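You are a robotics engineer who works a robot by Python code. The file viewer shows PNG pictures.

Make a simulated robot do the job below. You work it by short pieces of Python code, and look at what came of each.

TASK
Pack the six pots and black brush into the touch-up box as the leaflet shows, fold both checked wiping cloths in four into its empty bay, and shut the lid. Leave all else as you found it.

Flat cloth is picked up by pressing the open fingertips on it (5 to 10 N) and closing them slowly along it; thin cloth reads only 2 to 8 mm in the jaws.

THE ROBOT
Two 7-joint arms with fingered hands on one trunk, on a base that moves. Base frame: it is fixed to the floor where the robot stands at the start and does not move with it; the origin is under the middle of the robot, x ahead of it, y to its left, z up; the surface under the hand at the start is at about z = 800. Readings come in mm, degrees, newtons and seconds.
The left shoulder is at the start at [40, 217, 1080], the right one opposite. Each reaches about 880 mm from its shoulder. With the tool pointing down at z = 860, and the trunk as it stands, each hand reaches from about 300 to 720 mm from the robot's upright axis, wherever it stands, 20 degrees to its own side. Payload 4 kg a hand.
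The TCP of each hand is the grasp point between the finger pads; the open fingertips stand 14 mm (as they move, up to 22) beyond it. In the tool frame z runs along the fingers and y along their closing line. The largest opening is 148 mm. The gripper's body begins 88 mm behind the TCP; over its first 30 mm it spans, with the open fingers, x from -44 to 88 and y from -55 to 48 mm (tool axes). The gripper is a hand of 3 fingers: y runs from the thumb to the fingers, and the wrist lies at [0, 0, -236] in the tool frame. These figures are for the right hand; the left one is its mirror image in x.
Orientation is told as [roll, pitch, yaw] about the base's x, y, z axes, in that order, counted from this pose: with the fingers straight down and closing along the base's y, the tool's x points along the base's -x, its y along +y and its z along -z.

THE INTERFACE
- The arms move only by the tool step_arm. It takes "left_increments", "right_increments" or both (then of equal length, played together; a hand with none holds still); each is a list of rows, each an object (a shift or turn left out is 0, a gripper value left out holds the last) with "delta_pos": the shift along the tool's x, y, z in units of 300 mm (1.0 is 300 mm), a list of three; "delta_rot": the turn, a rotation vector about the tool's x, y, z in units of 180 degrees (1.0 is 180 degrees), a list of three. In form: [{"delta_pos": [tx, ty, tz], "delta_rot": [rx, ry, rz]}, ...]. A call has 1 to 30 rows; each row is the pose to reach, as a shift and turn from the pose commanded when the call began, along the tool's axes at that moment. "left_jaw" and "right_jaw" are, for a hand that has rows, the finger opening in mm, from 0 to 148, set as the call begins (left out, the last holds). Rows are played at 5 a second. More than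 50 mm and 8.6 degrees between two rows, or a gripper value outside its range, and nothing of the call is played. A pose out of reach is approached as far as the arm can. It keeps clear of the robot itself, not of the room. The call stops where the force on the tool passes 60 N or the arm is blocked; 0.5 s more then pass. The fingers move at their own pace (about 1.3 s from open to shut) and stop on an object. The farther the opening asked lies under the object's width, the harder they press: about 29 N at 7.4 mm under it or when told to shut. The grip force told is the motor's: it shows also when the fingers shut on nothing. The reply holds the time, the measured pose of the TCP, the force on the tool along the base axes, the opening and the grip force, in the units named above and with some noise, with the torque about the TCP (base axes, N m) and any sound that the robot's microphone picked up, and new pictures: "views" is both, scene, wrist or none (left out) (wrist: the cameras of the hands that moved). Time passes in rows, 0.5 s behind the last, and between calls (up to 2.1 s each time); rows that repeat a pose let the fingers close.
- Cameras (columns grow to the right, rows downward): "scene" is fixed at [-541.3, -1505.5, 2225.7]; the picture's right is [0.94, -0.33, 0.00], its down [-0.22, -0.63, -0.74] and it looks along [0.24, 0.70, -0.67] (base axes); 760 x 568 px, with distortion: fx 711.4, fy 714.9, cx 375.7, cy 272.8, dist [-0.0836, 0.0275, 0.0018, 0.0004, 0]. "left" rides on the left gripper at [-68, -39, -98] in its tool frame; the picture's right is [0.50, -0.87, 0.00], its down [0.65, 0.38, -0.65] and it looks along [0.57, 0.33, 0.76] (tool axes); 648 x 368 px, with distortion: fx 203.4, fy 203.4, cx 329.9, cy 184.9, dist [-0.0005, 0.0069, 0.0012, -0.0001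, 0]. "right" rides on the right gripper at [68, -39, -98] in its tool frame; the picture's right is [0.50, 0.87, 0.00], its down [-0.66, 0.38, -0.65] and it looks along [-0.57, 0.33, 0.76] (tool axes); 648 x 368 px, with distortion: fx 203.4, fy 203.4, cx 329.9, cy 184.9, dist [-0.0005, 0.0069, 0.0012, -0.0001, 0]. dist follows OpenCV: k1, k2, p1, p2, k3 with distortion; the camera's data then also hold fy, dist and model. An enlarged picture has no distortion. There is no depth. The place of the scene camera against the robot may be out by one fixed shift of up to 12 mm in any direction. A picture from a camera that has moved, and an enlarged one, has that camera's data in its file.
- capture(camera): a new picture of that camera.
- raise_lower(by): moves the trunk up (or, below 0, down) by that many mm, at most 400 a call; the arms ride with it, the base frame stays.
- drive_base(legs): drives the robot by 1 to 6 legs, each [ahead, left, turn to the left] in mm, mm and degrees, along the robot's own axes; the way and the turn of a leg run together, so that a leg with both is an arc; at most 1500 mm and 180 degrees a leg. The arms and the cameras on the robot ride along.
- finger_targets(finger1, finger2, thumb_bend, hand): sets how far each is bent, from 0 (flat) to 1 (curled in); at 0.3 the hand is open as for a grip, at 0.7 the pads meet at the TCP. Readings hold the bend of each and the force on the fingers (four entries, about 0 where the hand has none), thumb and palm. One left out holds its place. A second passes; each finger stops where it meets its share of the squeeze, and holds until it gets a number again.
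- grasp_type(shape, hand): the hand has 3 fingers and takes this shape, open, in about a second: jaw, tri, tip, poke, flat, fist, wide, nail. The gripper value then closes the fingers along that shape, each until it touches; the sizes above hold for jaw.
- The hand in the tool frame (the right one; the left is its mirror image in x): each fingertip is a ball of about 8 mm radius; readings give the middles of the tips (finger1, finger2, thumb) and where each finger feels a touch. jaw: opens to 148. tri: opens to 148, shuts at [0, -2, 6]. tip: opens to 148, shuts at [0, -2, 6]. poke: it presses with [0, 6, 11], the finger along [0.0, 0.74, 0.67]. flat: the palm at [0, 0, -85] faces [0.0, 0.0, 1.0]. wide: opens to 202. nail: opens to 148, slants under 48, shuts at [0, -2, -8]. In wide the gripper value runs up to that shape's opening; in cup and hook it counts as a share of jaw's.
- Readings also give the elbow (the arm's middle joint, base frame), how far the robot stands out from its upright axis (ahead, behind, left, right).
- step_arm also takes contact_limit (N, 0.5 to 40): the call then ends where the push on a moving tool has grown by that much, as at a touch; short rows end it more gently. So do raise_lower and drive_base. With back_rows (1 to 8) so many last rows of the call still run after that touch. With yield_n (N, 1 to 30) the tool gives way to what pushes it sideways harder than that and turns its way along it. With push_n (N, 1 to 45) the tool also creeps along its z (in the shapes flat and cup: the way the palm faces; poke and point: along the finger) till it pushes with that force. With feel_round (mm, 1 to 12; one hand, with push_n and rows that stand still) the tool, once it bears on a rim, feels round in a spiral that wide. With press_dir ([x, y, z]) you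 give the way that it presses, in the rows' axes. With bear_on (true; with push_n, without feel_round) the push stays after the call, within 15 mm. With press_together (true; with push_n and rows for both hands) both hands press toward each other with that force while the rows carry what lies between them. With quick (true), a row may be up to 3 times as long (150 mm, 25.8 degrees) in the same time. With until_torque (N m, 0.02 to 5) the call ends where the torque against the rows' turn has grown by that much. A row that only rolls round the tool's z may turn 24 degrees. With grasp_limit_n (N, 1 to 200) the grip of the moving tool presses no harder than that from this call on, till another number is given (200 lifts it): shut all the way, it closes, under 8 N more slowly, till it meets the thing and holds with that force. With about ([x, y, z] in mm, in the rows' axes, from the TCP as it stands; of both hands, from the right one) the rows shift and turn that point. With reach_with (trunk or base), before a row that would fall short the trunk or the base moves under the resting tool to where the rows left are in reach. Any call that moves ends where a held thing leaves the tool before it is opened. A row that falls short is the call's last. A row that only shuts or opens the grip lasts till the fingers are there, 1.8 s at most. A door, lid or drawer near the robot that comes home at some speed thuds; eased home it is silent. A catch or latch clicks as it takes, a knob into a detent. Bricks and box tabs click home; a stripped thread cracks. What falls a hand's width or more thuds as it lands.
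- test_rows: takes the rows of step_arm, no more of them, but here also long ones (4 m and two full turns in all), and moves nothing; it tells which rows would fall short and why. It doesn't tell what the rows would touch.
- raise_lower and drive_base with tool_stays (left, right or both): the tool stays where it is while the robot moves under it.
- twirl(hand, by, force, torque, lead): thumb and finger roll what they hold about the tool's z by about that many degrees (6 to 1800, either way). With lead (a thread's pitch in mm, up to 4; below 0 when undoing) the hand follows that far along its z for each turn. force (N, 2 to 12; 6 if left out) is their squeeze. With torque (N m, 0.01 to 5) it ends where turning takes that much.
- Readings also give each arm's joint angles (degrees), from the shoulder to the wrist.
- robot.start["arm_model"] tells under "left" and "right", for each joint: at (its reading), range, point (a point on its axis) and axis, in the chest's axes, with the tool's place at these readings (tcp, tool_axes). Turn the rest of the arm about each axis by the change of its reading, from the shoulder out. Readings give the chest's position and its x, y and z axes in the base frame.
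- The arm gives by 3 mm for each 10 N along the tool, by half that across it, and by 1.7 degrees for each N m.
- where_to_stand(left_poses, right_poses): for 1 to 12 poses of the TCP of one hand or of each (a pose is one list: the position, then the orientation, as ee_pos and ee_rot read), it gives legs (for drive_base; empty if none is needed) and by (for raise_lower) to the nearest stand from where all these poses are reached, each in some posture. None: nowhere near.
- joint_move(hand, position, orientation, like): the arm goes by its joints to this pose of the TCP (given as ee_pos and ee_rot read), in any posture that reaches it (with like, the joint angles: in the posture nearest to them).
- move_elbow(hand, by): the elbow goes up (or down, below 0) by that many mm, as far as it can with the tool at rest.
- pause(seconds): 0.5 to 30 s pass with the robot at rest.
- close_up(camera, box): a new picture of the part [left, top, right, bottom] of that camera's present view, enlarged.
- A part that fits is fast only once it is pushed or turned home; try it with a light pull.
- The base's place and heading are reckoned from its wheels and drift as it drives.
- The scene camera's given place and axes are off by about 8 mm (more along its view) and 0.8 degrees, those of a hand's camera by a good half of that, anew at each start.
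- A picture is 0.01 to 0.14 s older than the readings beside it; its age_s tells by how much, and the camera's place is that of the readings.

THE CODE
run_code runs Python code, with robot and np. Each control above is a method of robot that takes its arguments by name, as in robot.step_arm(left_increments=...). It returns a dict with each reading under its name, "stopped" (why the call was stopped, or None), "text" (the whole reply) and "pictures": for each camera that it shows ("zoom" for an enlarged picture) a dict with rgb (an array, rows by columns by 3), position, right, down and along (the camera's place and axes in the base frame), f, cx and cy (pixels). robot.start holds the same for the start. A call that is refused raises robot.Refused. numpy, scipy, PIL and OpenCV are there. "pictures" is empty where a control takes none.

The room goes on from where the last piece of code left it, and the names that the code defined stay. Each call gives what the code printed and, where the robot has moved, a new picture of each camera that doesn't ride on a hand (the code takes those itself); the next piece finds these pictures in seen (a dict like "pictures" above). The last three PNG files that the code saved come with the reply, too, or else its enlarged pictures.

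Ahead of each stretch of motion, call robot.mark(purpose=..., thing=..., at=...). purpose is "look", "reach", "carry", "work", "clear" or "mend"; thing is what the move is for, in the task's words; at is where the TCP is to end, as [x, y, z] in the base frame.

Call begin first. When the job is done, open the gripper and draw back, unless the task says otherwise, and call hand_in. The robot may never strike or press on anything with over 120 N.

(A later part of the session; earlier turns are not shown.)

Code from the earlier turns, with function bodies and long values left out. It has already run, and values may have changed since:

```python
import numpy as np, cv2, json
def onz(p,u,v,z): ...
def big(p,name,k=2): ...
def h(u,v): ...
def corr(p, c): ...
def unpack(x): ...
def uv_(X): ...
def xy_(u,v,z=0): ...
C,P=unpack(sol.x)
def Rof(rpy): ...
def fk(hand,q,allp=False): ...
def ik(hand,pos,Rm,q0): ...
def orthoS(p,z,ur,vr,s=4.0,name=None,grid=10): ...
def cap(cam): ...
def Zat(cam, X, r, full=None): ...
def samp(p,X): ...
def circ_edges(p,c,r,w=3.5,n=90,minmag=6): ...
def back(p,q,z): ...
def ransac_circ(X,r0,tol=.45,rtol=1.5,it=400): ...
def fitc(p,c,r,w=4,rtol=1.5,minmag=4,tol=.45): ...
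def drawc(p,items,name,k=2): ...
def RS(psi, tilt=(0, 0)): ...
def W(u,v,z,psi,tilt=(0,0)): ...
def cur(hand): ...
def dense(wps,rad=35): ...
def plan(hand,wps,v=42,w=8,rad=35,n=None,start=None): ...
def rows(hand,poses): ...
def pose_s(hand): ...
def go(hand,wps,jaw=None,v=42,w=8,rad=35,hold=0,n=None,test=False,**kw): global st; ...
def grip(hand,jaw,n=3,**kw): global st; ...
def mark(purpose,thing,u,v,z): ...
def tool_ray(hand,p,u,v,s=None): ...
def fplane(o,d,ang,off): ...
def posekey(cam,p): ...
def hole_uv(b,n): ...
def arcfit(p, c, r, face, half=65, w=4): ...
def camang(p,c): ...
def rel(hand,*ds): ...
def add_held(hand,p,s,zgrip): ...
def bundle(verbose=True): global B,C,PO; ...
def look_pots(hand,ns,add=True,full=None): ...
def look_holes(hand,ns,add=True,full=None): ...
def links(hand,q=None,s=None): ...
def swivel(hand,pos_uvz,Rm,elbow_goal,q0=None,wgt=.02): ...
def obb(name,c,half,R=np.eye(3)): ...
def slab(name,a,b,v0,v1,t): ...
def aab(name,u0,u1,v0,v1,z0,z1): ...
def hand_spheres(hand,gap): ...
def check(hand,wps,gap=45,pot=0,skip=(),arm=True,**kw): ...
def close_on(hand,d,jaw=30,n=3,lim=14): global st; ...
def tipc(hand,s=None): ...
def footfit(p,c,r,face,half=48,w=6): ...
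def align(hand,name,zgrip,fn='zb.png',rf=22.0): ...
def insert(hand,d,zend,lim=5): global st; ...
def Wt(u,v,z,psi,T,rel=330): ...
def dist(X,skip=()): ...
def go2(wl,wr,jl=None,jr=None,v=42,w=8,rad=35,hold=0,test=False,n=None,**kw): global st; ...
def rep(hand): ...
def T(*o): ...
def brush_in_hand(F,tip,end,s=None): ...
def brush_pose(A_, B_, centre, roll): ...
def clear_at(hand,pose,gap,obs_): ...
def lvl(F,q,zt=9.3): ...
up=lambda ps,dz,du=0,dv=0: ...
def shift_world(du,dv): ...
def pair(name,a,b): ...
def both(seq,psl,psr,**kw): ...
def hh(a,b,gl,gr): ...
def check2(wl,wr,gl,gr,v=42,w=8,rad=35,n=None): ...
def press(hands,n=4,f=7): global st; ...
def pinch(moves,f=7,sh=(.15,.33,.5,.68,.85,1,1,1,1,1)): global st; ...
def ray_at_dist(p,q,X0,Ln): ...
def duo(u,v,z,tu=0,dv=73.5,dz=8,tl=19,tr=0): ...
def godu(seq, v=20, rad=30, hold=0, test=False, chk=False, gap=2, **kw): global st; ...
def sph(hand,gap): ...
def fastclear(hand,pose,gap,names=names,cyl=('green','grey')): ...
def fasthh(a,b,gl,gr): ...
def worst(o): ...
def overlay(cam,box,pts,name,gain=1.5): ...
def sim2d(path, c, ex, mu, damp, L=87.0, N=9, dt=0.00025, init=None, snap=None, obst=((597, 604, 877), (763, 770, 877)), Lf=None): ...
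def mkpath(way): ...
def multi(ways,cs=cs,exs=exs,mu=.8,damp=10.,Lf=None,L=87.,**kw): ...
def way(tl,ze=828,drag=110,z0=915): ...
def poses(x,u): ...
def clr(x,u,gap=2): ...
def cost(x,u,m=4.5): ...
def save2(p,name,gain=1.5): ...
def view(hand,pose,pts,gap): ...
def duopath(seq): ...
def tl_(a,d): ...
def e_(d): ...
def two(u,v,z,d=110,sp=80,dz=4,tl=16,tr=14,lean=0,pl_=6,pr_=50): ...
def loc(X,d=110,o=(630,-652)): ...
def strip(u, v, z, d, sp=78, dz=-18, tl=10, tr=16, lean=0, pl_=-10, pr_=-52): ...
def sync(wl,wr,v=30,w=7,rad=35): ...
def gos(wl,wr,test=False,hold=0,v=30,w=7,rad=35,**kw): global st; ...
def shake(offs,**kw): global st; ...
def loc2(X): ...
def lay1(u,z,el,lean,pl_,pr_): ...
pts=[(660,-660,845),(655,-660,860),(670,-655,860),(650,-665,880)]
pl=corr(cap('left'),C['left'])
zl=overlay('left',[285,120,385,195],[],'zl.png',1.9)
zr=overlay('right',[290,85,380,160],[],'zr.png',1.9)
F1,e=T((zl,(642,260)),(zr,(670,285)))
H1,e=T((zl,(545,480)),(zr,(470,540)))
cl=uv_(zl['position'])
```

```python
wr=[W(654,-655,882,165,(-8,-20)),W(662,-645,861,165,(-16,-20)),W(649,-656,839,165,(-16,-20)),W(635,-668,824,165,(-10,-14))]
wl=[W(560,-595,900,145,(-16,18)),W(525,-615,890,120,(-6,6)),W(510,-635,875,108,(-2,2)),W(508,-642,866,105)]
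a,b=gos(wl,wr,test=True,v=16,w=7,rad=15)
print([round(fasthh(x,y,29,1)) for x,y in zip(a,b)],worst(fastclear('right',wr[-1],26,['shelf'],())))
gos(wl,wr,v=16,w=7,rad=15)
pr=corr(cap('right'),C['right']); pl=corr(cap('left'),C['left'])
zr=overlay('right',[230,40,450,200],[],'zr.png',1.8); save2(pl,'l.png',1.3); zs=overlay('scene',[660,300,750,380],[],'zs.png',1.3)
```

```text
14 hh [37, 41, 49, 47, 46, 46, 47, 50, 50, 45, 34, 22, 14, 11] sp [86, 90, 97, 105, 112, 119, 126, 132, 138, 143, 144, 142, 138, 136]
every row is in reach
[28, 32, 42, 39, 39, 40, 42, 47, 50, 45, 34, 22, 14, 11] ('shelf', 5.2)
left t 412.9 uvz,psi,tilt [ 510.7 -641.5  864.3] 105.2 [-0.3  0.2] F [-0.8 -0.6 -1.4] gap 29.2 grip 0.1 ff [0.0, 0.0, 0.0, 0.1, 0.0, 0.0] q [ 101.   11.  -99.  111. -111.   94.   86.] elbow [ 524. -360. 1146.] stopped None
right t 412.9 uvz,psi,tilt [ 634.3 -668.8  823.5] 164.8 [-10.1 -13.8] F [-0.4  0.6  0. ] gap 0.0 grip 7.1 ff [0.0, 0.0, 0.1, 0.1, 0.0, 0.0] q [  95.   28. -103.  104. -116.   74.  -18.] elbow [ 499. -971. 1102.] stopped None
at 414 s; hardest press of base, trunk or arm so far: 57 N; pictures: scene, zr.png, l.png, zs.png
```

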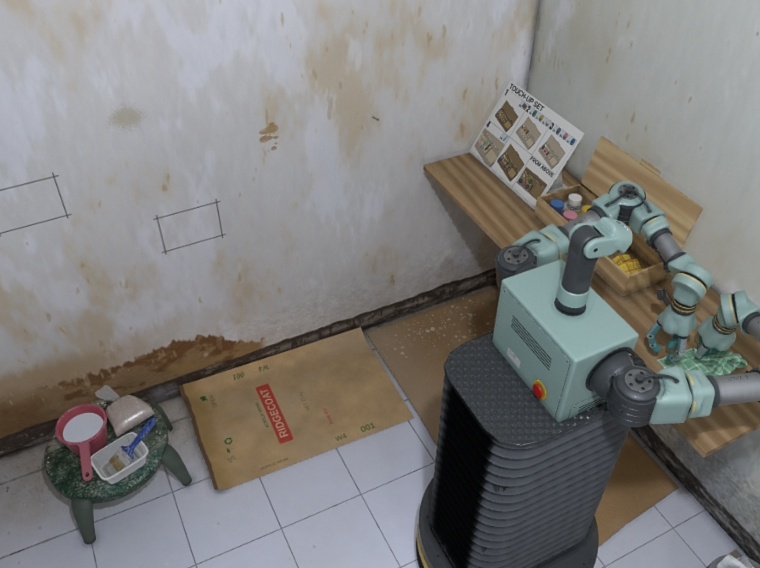

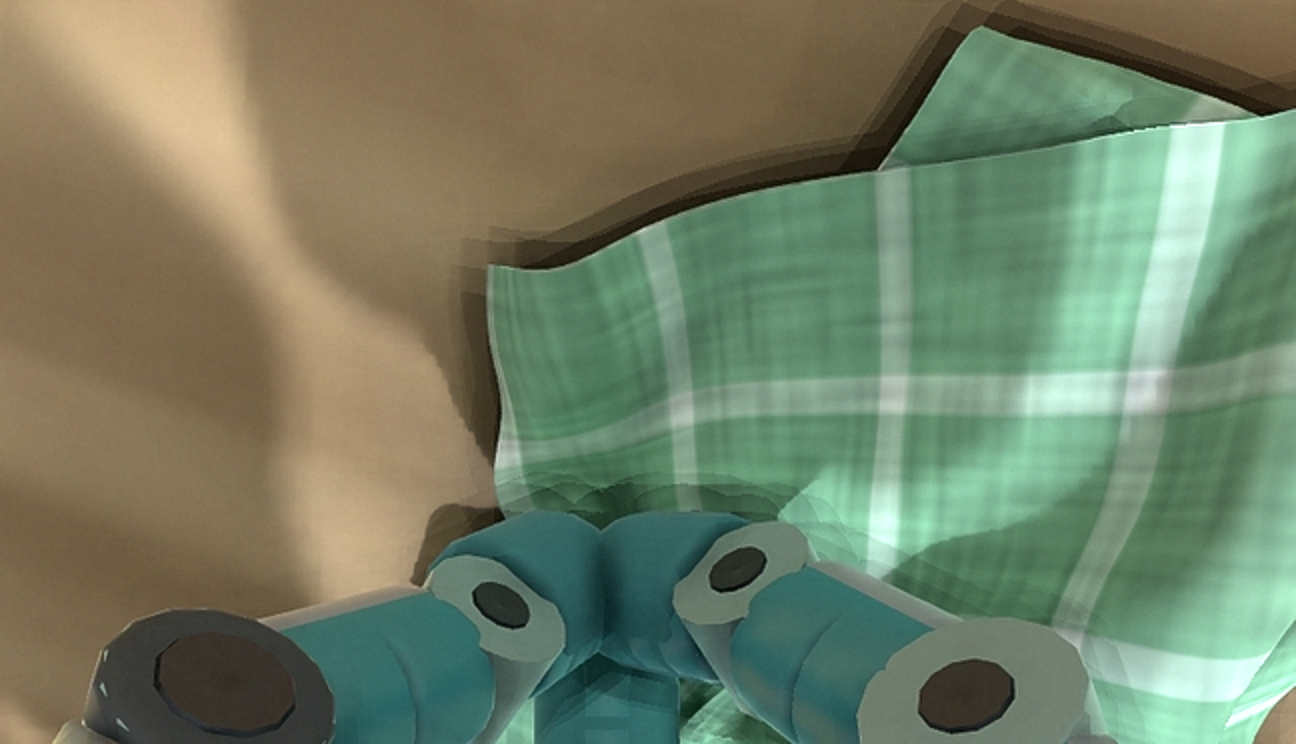

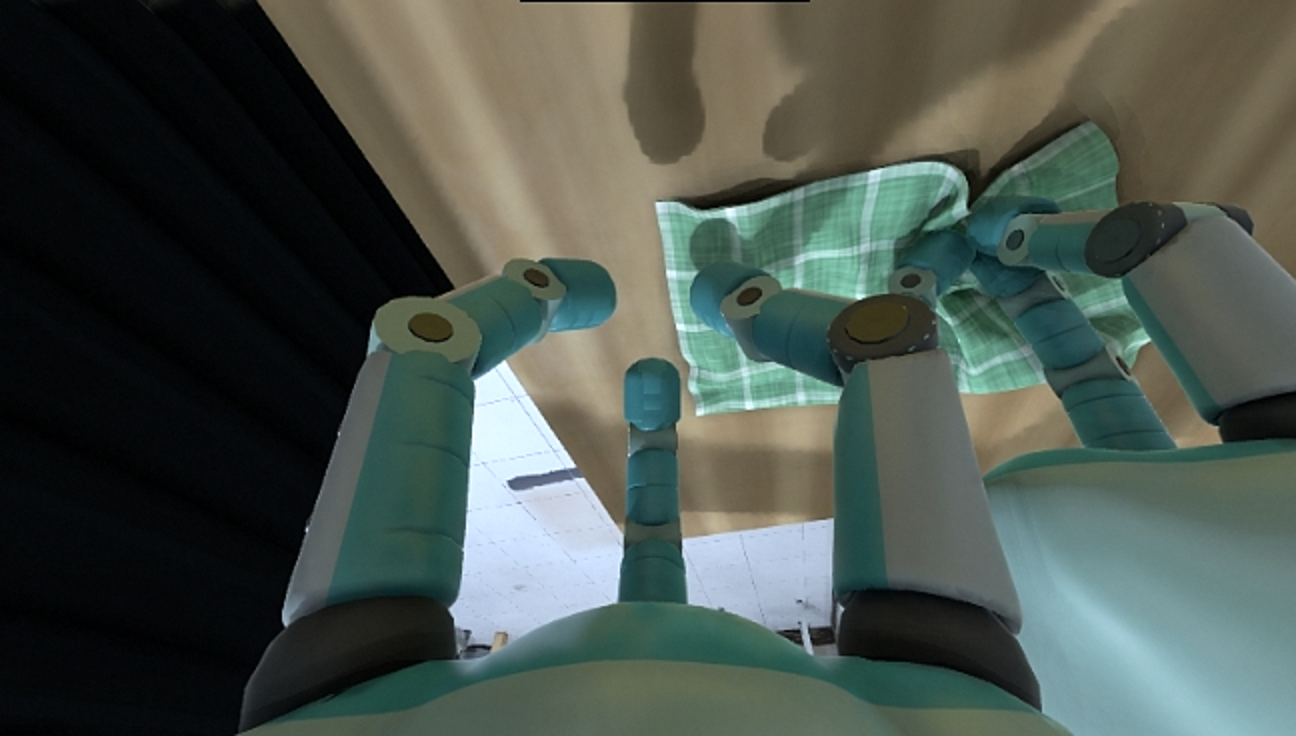

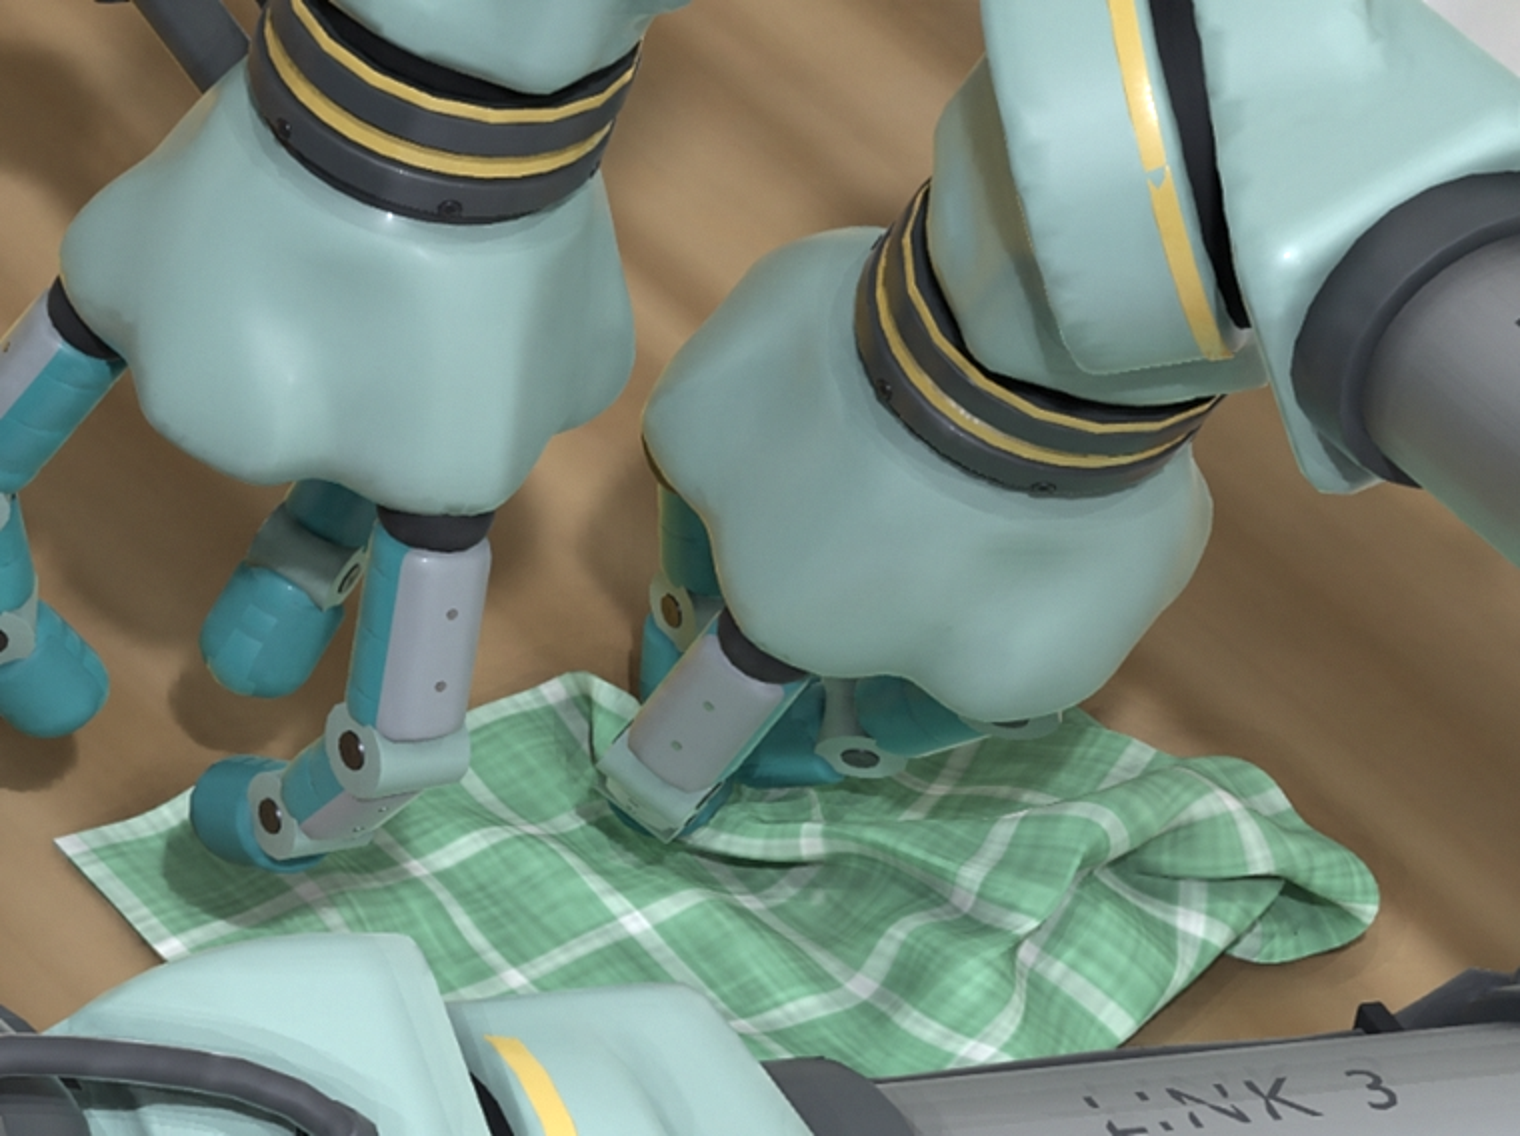

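```python
print('OT',[uv_(onz(zr,*h(490,266),z)).round(1) for z in (803,810,815)],T((zr,(490,266)),(pl,(1092,121))))
print('OB',uv_(onz(zr,*h(980,28),804)).round(1),uv_(onz(zr,*h(878,168),804)).round(1))
print('IT',uv_(onz(pl,*h(656,202),802)).round(1),'side',uv_(onz(pl,*h(668,295),803)).round(1),'top',uv_(onz(pl,*h(730,208),806)).round(1),uv_(onz(pl,*h(797,190),808)).round(1))
IT=uv_(onz(pl,*h(656,202),802)); OT=uv_(onz(zr,*h(490,266),808))
w0r=[W(634,-669,826,165,(-10,-14))]
wr=[W(636,-672,862,160,(-4,-8)),W(OT[0]-10,OT[1]-10,862,140),W(OT[0]-9,OT[1]-10,842,135)]; wl=[W(IT[0]+9,IT[1]-10,830,105)]
n=9; print([round(fasthh(x,y,29,29)) for x,y in zip(plan('left',wl,n=n),plan('right',wr,n=n,start=w0r[0]))],round(fasthh(cur('left'),w0r[0],29,29)))
```

```text
OT [array([ 671.4, -635.8,  803. ]), array([ 672.4, -637.8,  810. ]), array([ 673.1, -639.2,  815. ])] (array([ 671.1, -635.6,  801.9]), [0.1, 0.1])
OB [ 709.7 -682.6  804. ] [ 694.8 -677.8  804. ]
IT [ 516.6 -621.8  802. ] side [ 510.9 -663.1  803. ] top [ 544.  -630.2  806. ] [ 569.  -629.4  808. ]
[6, 3, 5, 6, 9, 14, 19, 20, 18] 9
at 414 s; hardest press of base, trunk or arm so far: 57 N; pictures: none, as the robot has not moved
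```

```python
w0r=[W(635,-669,826,165,(-6,-13))]
wr=[W(640,-672,860,160,(2,-8)),W(662,-648,862,140,(3,-2)),W(663,-647,832,135)]; wl=[W(523,-632.5,830,105)]
a=plan('left',wl,n=4); a=[cur('left')]*6+a; b=plan('right',wr,n=10,start=w0r[0],rad=15)
print([round(fasthh(x,y,29,29)) for x,y in zip(a,b)],round(fasthh(cur('left'),w0r[0],29,29)))
mark('reach','green checked cloth: two adjacent corners',663,-647,818)
go('right',w0r,jaw=27,n=1,hold=2)
st=robot.step_arm(left_increments=rows('left',a),right_increments=rows('right',b),right_jaw=30.); rep('left'); rep('right')
pr=corr(cap('right'),C['right']); pl=corr(cap('left'),C['left'])
for hnd in ('left','right'):
    p,R=cur(hnd); print(hnd,[uv_(p+R@t).round(1) for t in np.array(st[hnd+'_fingertips'])])
pair('oL.png',orthoS(pl,803,(490,580),(-680,-600),s=7),orthoS(pr,804,(620,710),(-695,-615),s=7))
zr=overlay('right',[250,70,450,220],[],'zr.png',1.8); zl=overlay('left',[270,90,430,210],[],'zl.png',1.6)
```

```text
[18, 22, 32, 34, 32, 29, 27, 25, 20, 18] 17
right t 415.4 uvz,psi,tilt [ 635.2 -667.4  826. ] 165.0 [ -5.8 -13.1] F [0.7 0.4 0.3] gap 27.1 grip 0.0 ff [0.0, 0.1, 0.1, 0.1, 0.0, 0.0] q [  96.   26. -103.  100. -110.   77.  -24.] elbow [ 503. -961. 1110.] stopped None
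left t 418.1 uvz,psi,tilt [ 522.1 -633.3  831.3] 104.6 [0. 0.] F [ 0.8  0.7 -0.3] gap 29.2 grip 0.1 ff [0.0, 0.1, 0.0, 0.0, 0.0, 0.0] q [  98.   12. -102.  109. -113.   92.   84.] elbow [ 526. -352. 1125.] stopped None
right t 418.1 uvz,psi,tilt [ 662.5 -647.5  832.1] 135.1 [ 0.2 -0.1] F [-0.7 -0.2  0.4] gap 29.4 grip 0.1 ff [0.0, 0.0, 0.0, 0.1, 0.1, 0.0] q [  99.   12. -108.   80. -105.   92.   -7.] elbow [ 526. -875. 1127.] stopped None
left [array([ 506.8, -618. ,  825.1]), array([ 516.3, -654.3,  825.6]), array([ 542.6, -627.3,  824.8])]
right [array([ 668.9, -669.8,  826.2]), array([ 641.9, -641.4,  826. ]), array([ 678.2, -631.4,  827.1])]
at 418 s; hardest press of base, trunk or arm so far: 57 N; pictures: scene, oL.png, zr.png, zl.png
```

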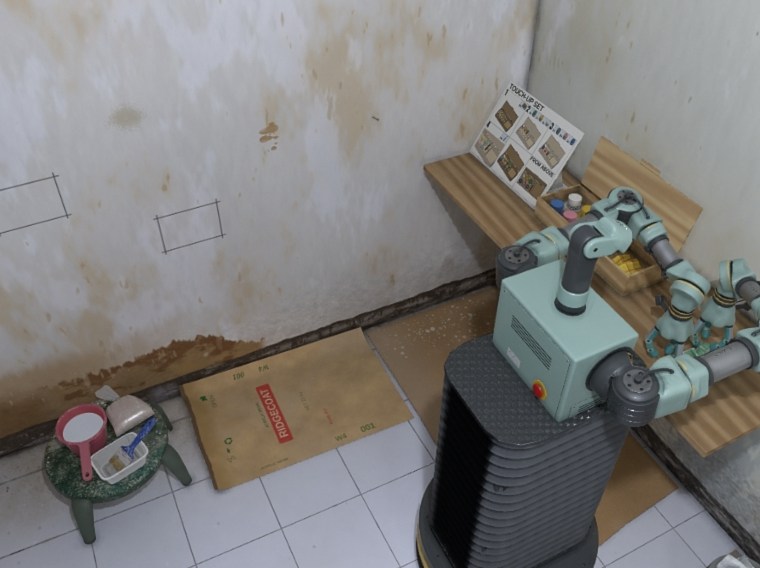

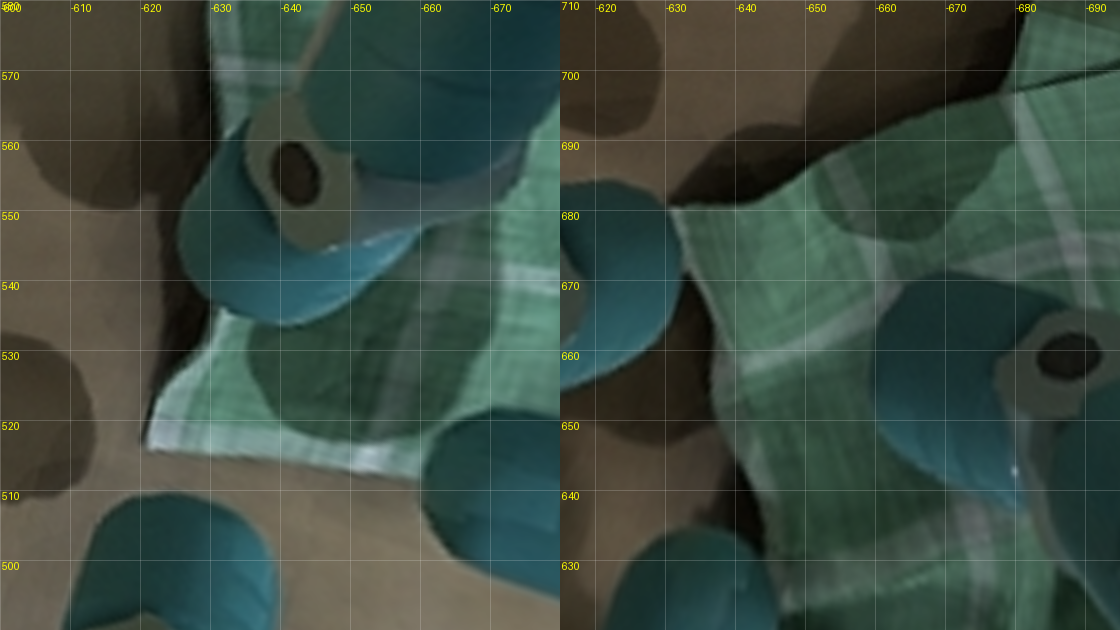

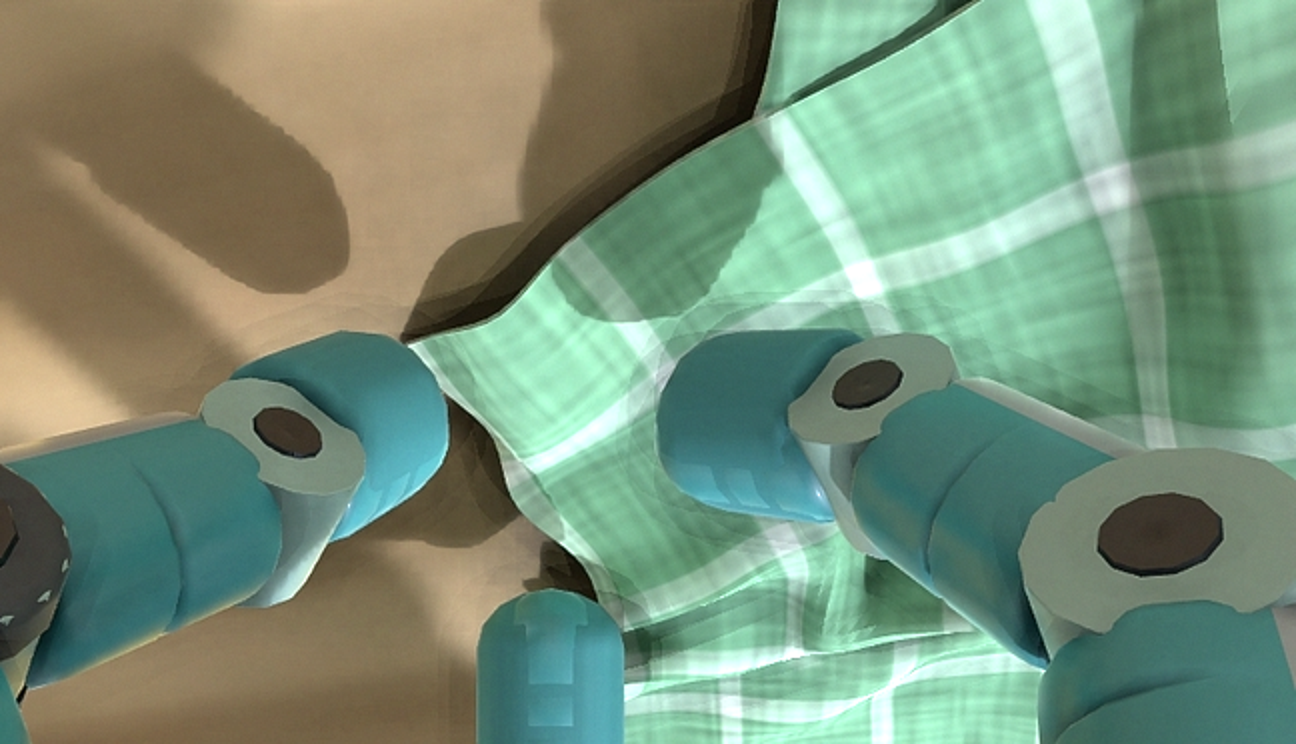

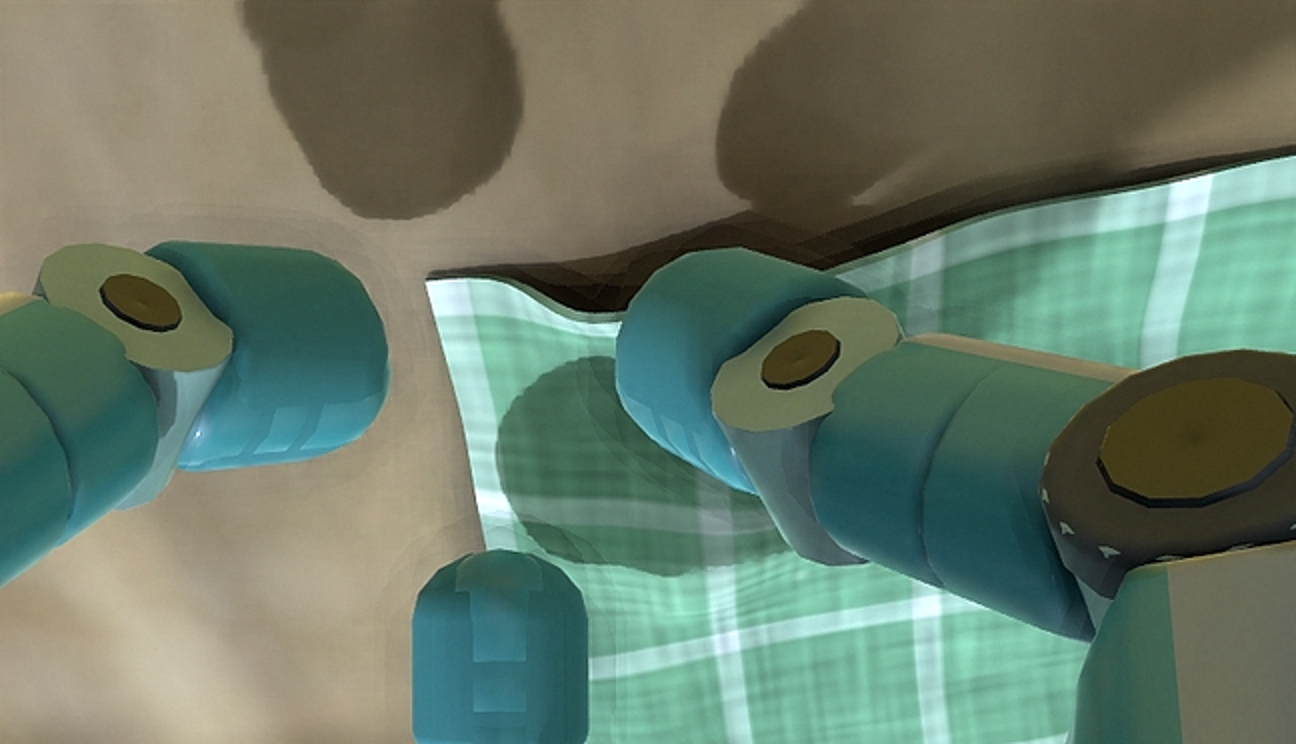

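```python
go2([W(526,-633.5,820,100)],[W(673.8,-644,820,150)],jl=32,jr=31,n=4)
press(['left','right'],n=3,f=6)
mark('work','green checked cloth: first fold',700,-640,1050)
pinch({'left':(4,-5,0),'right':(-3.4,-6,0)},f=6,sh=(.2,.45,.7,.9,1,1,1,1))
go2([W(520,-645,880,102)],[W(685,-652,880,146)],v=24)
pr=corr(cap('right'),C['right']); pl=corr(cap('left'),C['left']); big(pr,'r.png'); big(pl,'l.png'); zs=overlay('scene',[650,300,760,400],[],'zs.png',1.3)
```

```text
left t 419.4 uvz,psi,tilt [ 526.  -633.9  820. ] 100.3 [ 0.1 -0.3] F [ 0.3 -0.2  0.2] gap 33.1 grip 0.0 ff [0.0, 0.1, 0.0, 0.0, 0.0, 0.1] q [  97.   11. -104.  108. -114.   91.   80.] elbow [ 532. -355. 1119.] stopped None
right t 419.4 uvz,psi,tilt [ 673.7 -644.6  819.9] 150.0 [-0.   0.4] F [ 0.1 -0.6  0.6] gap 30.0 grip 0.0 ff [0.1, 0.0, 0.1, 0.0, 0.0, 0.0] q [  98.   10. -109.   76. -104.   90.  -24.] elbow [ 527. -862. 1120.] stopped None
left t 420.6 uvz,psi,tilt [ 526.2 -633.2  815.7] 100.2 [-0.2 -0.1] F [-0.2 -0.6  4.9] gap 33.7 grip 0.0 ff [0.1, 0.1, 0.0, 0.1, 0.1, 0.0] q [  97.   11. -104.  108. -114.   90.   80.] elbow [ 528. -357. 1115.] stopped None
right t 420.6 uvz,psi,tilt [ 674.7 -644.7  814.9] 149.8 [-0.1  0.2] F [-1.  -0.5  5.3] gap 30.7 grip 0.0 ff [0.1, 0.1, 0.0, 0.1, 1.4, 0.0] q [  97.    9. -109.   75. -105.   90.  -23.] elbow [ 528. -859. 1115.] stopped None
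left t 422.8 uvz,psi,tilt [ 528.8 -638.9  816. ] 100.2 [-0.1 -0.2] F [0.3 0.3 4.9] gap 0.0 grip 7.5 ff [2.5, 0.1, 0.1, 0.0, 0.0, 0.1] q [  97.   10. -104.  107. -114.   90.   79.] elbow [ 530. -360. 1117.] stopped None
   tips [[-9.5, 4.7, 7.4], [6.9, 4.8, 6.4], [0.2, -8.6, 5.9]]
right t 422.8 uvz,psi,tilt [ 670.3 -649.2  816.7] 149.8 [-0.2  0.2] F [1.  0.4 5. ] gap 0.0 grip 7.6 ff [0.0, 0.0, 0.0, 0.0, 0.0, 0.0] q [  98.   11. -109.   77. -105.   89.  -23.] elbow [ 524. -865. 1119.] stopped None
   tips [[8.8, 5.9, 7.0], [-8.7, 4.7, 5.7], [0.3, -5.6, 6.5]]
left t 424.5 uvz,psi,tilt [ 520.  -644.9  877.8] 101.8 [-0.2  0.1] F [-0.1 -0.2  0.8] gap 0.0 grip 7.6 ff [0.0, 0.0, 0.0, 0.1, 0.0, 0.0] q [ 103.   10.  -99.  108. -109.   95.   80.] elbow [ 524. -358. 1157.] stopped None
right t 424.5 uvz,psi,tilt [ 685.3 -653.3  876.4] 146.2 [-0.  -0.2] F [-0.4 -0.5 -0.9] gap 0.0 grip 7.8 ff [0.0, 0.1, 0.2, 0.0, 0.0, 0.0] q [ 103.   10. -108.   73. -101.   95.  -26.] elbow [ 522. -863. 1153.] stopped None
at 425 s; hardest press of base, trunk or arm so far: 57 N; pictures: scene, r.png, l.png, zs.png
```

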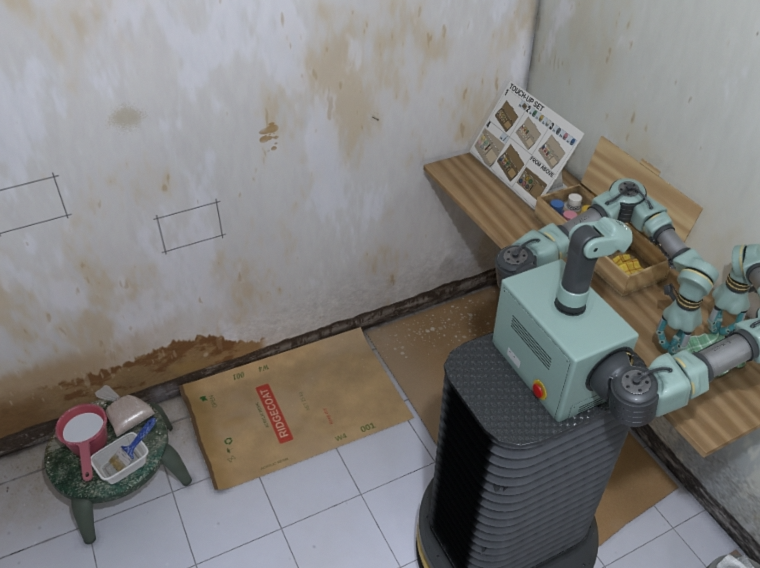

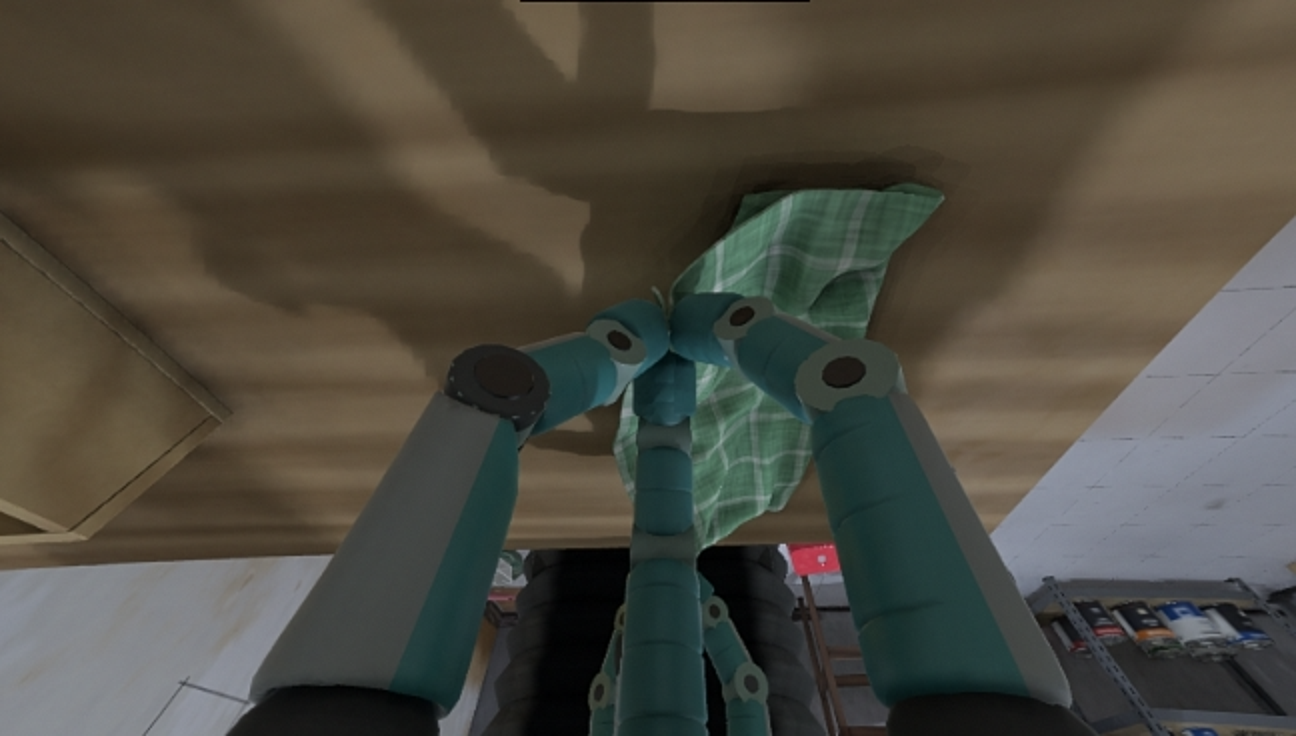

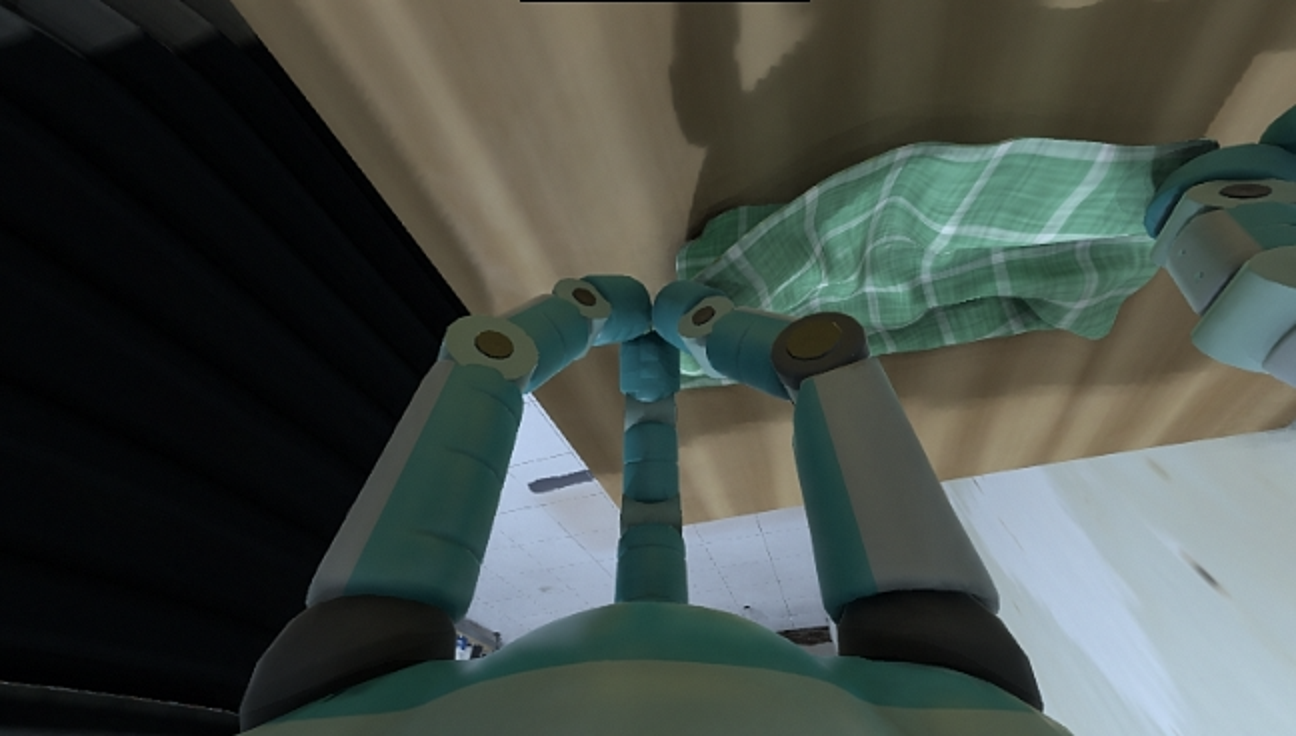

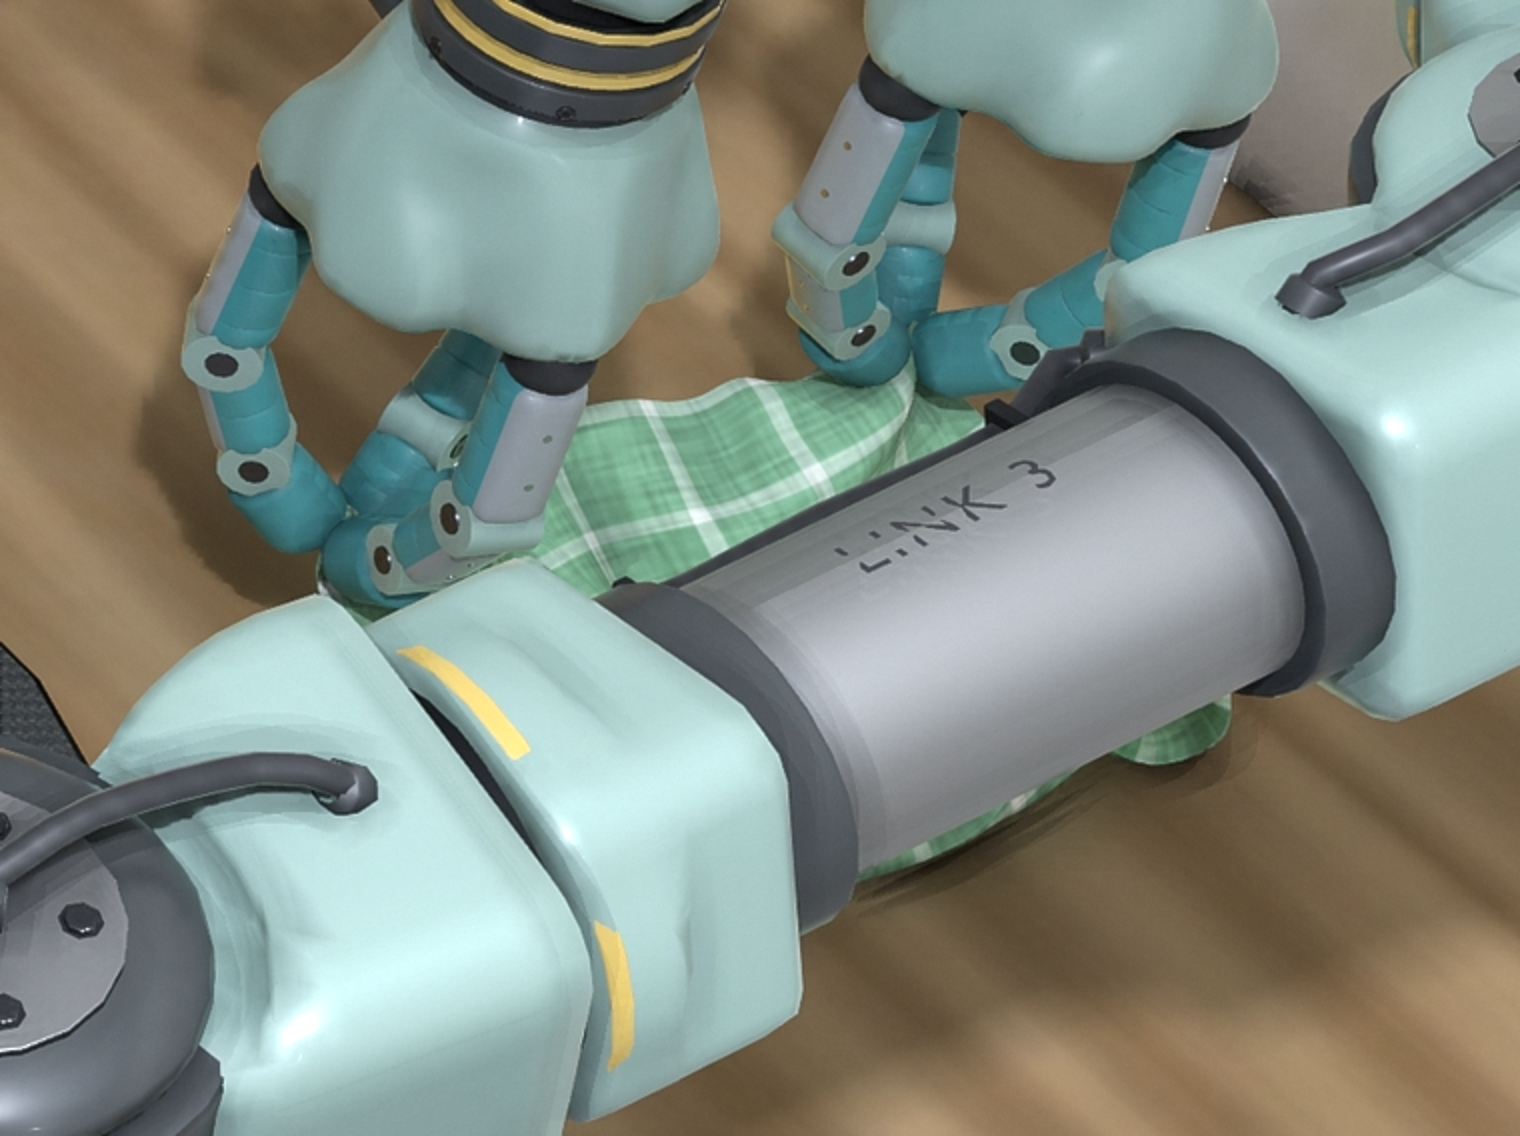

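```python
def sheet(v,z,t=0,sp=200,uc=605,lean=0,pl_=105,pr_=138):
    return W(uc-sp/2,v,z,pl_,(lean-3,t)),W(uc+sp/2,v,z,pr_,(lean+3,t))
seq=[sheet(-690,940,0,sp=195),sheet(-690,1010,0,lean=-4),sheet(-660,1062,-6,lean=-8)]
wl=[s[0] for s in seq]; wr=[s[1] for s in seq]
a,b=gos(wl,wr,test=True,v=32)
gos(wl,wr,v=32)
pr=corr(cap('right'),C['right']); pl=corr(cap('left'),C['left']); big(pr,'r.png'); big(pl,'l.png'); zs=overlay('scene',[650,240,760,370],[],'zs.png',1.3)
```

```text
9 hh [54, 70, 82, 90, 93, 95, 96, 96, 97] sp [170, 178, 188, 195, 198, 200, 200, 200, 200]
every row is in reach
left t 427.0 uvz,psi,tilt [ 507.2 -660.8 1064. ] 105.3 [-10.8  -6. ] F [2.3 0.  0.5] gap 0.0 grip 7.1 ff [0.1, 0.0, 0.0, 0.0, 0.0, 0.1] q [ 127.    5.  -92.  101. -100.  111.   73.] elbow [ 460. -393. 1299.] stopped None
right t 427.0 uvz,psi,tilt [ 704.4 -658.3 1063.1] 138.1 [-4.6 -5.6] F [-2.1  0.2 -0.2] gap 0.0 grip 7.3 ff [0.0, 0.1, 0.0, 0.1, 0.0, 0.1] q [ 119.    9. -105.   60.  -95.  108.  -34.] elbow [ 486. -859. 1253.] stopped None
at 428 s; hardest press of base, trunk or arm so far: 57 N; pictures: scene, r.png, l.png, zs.png
```

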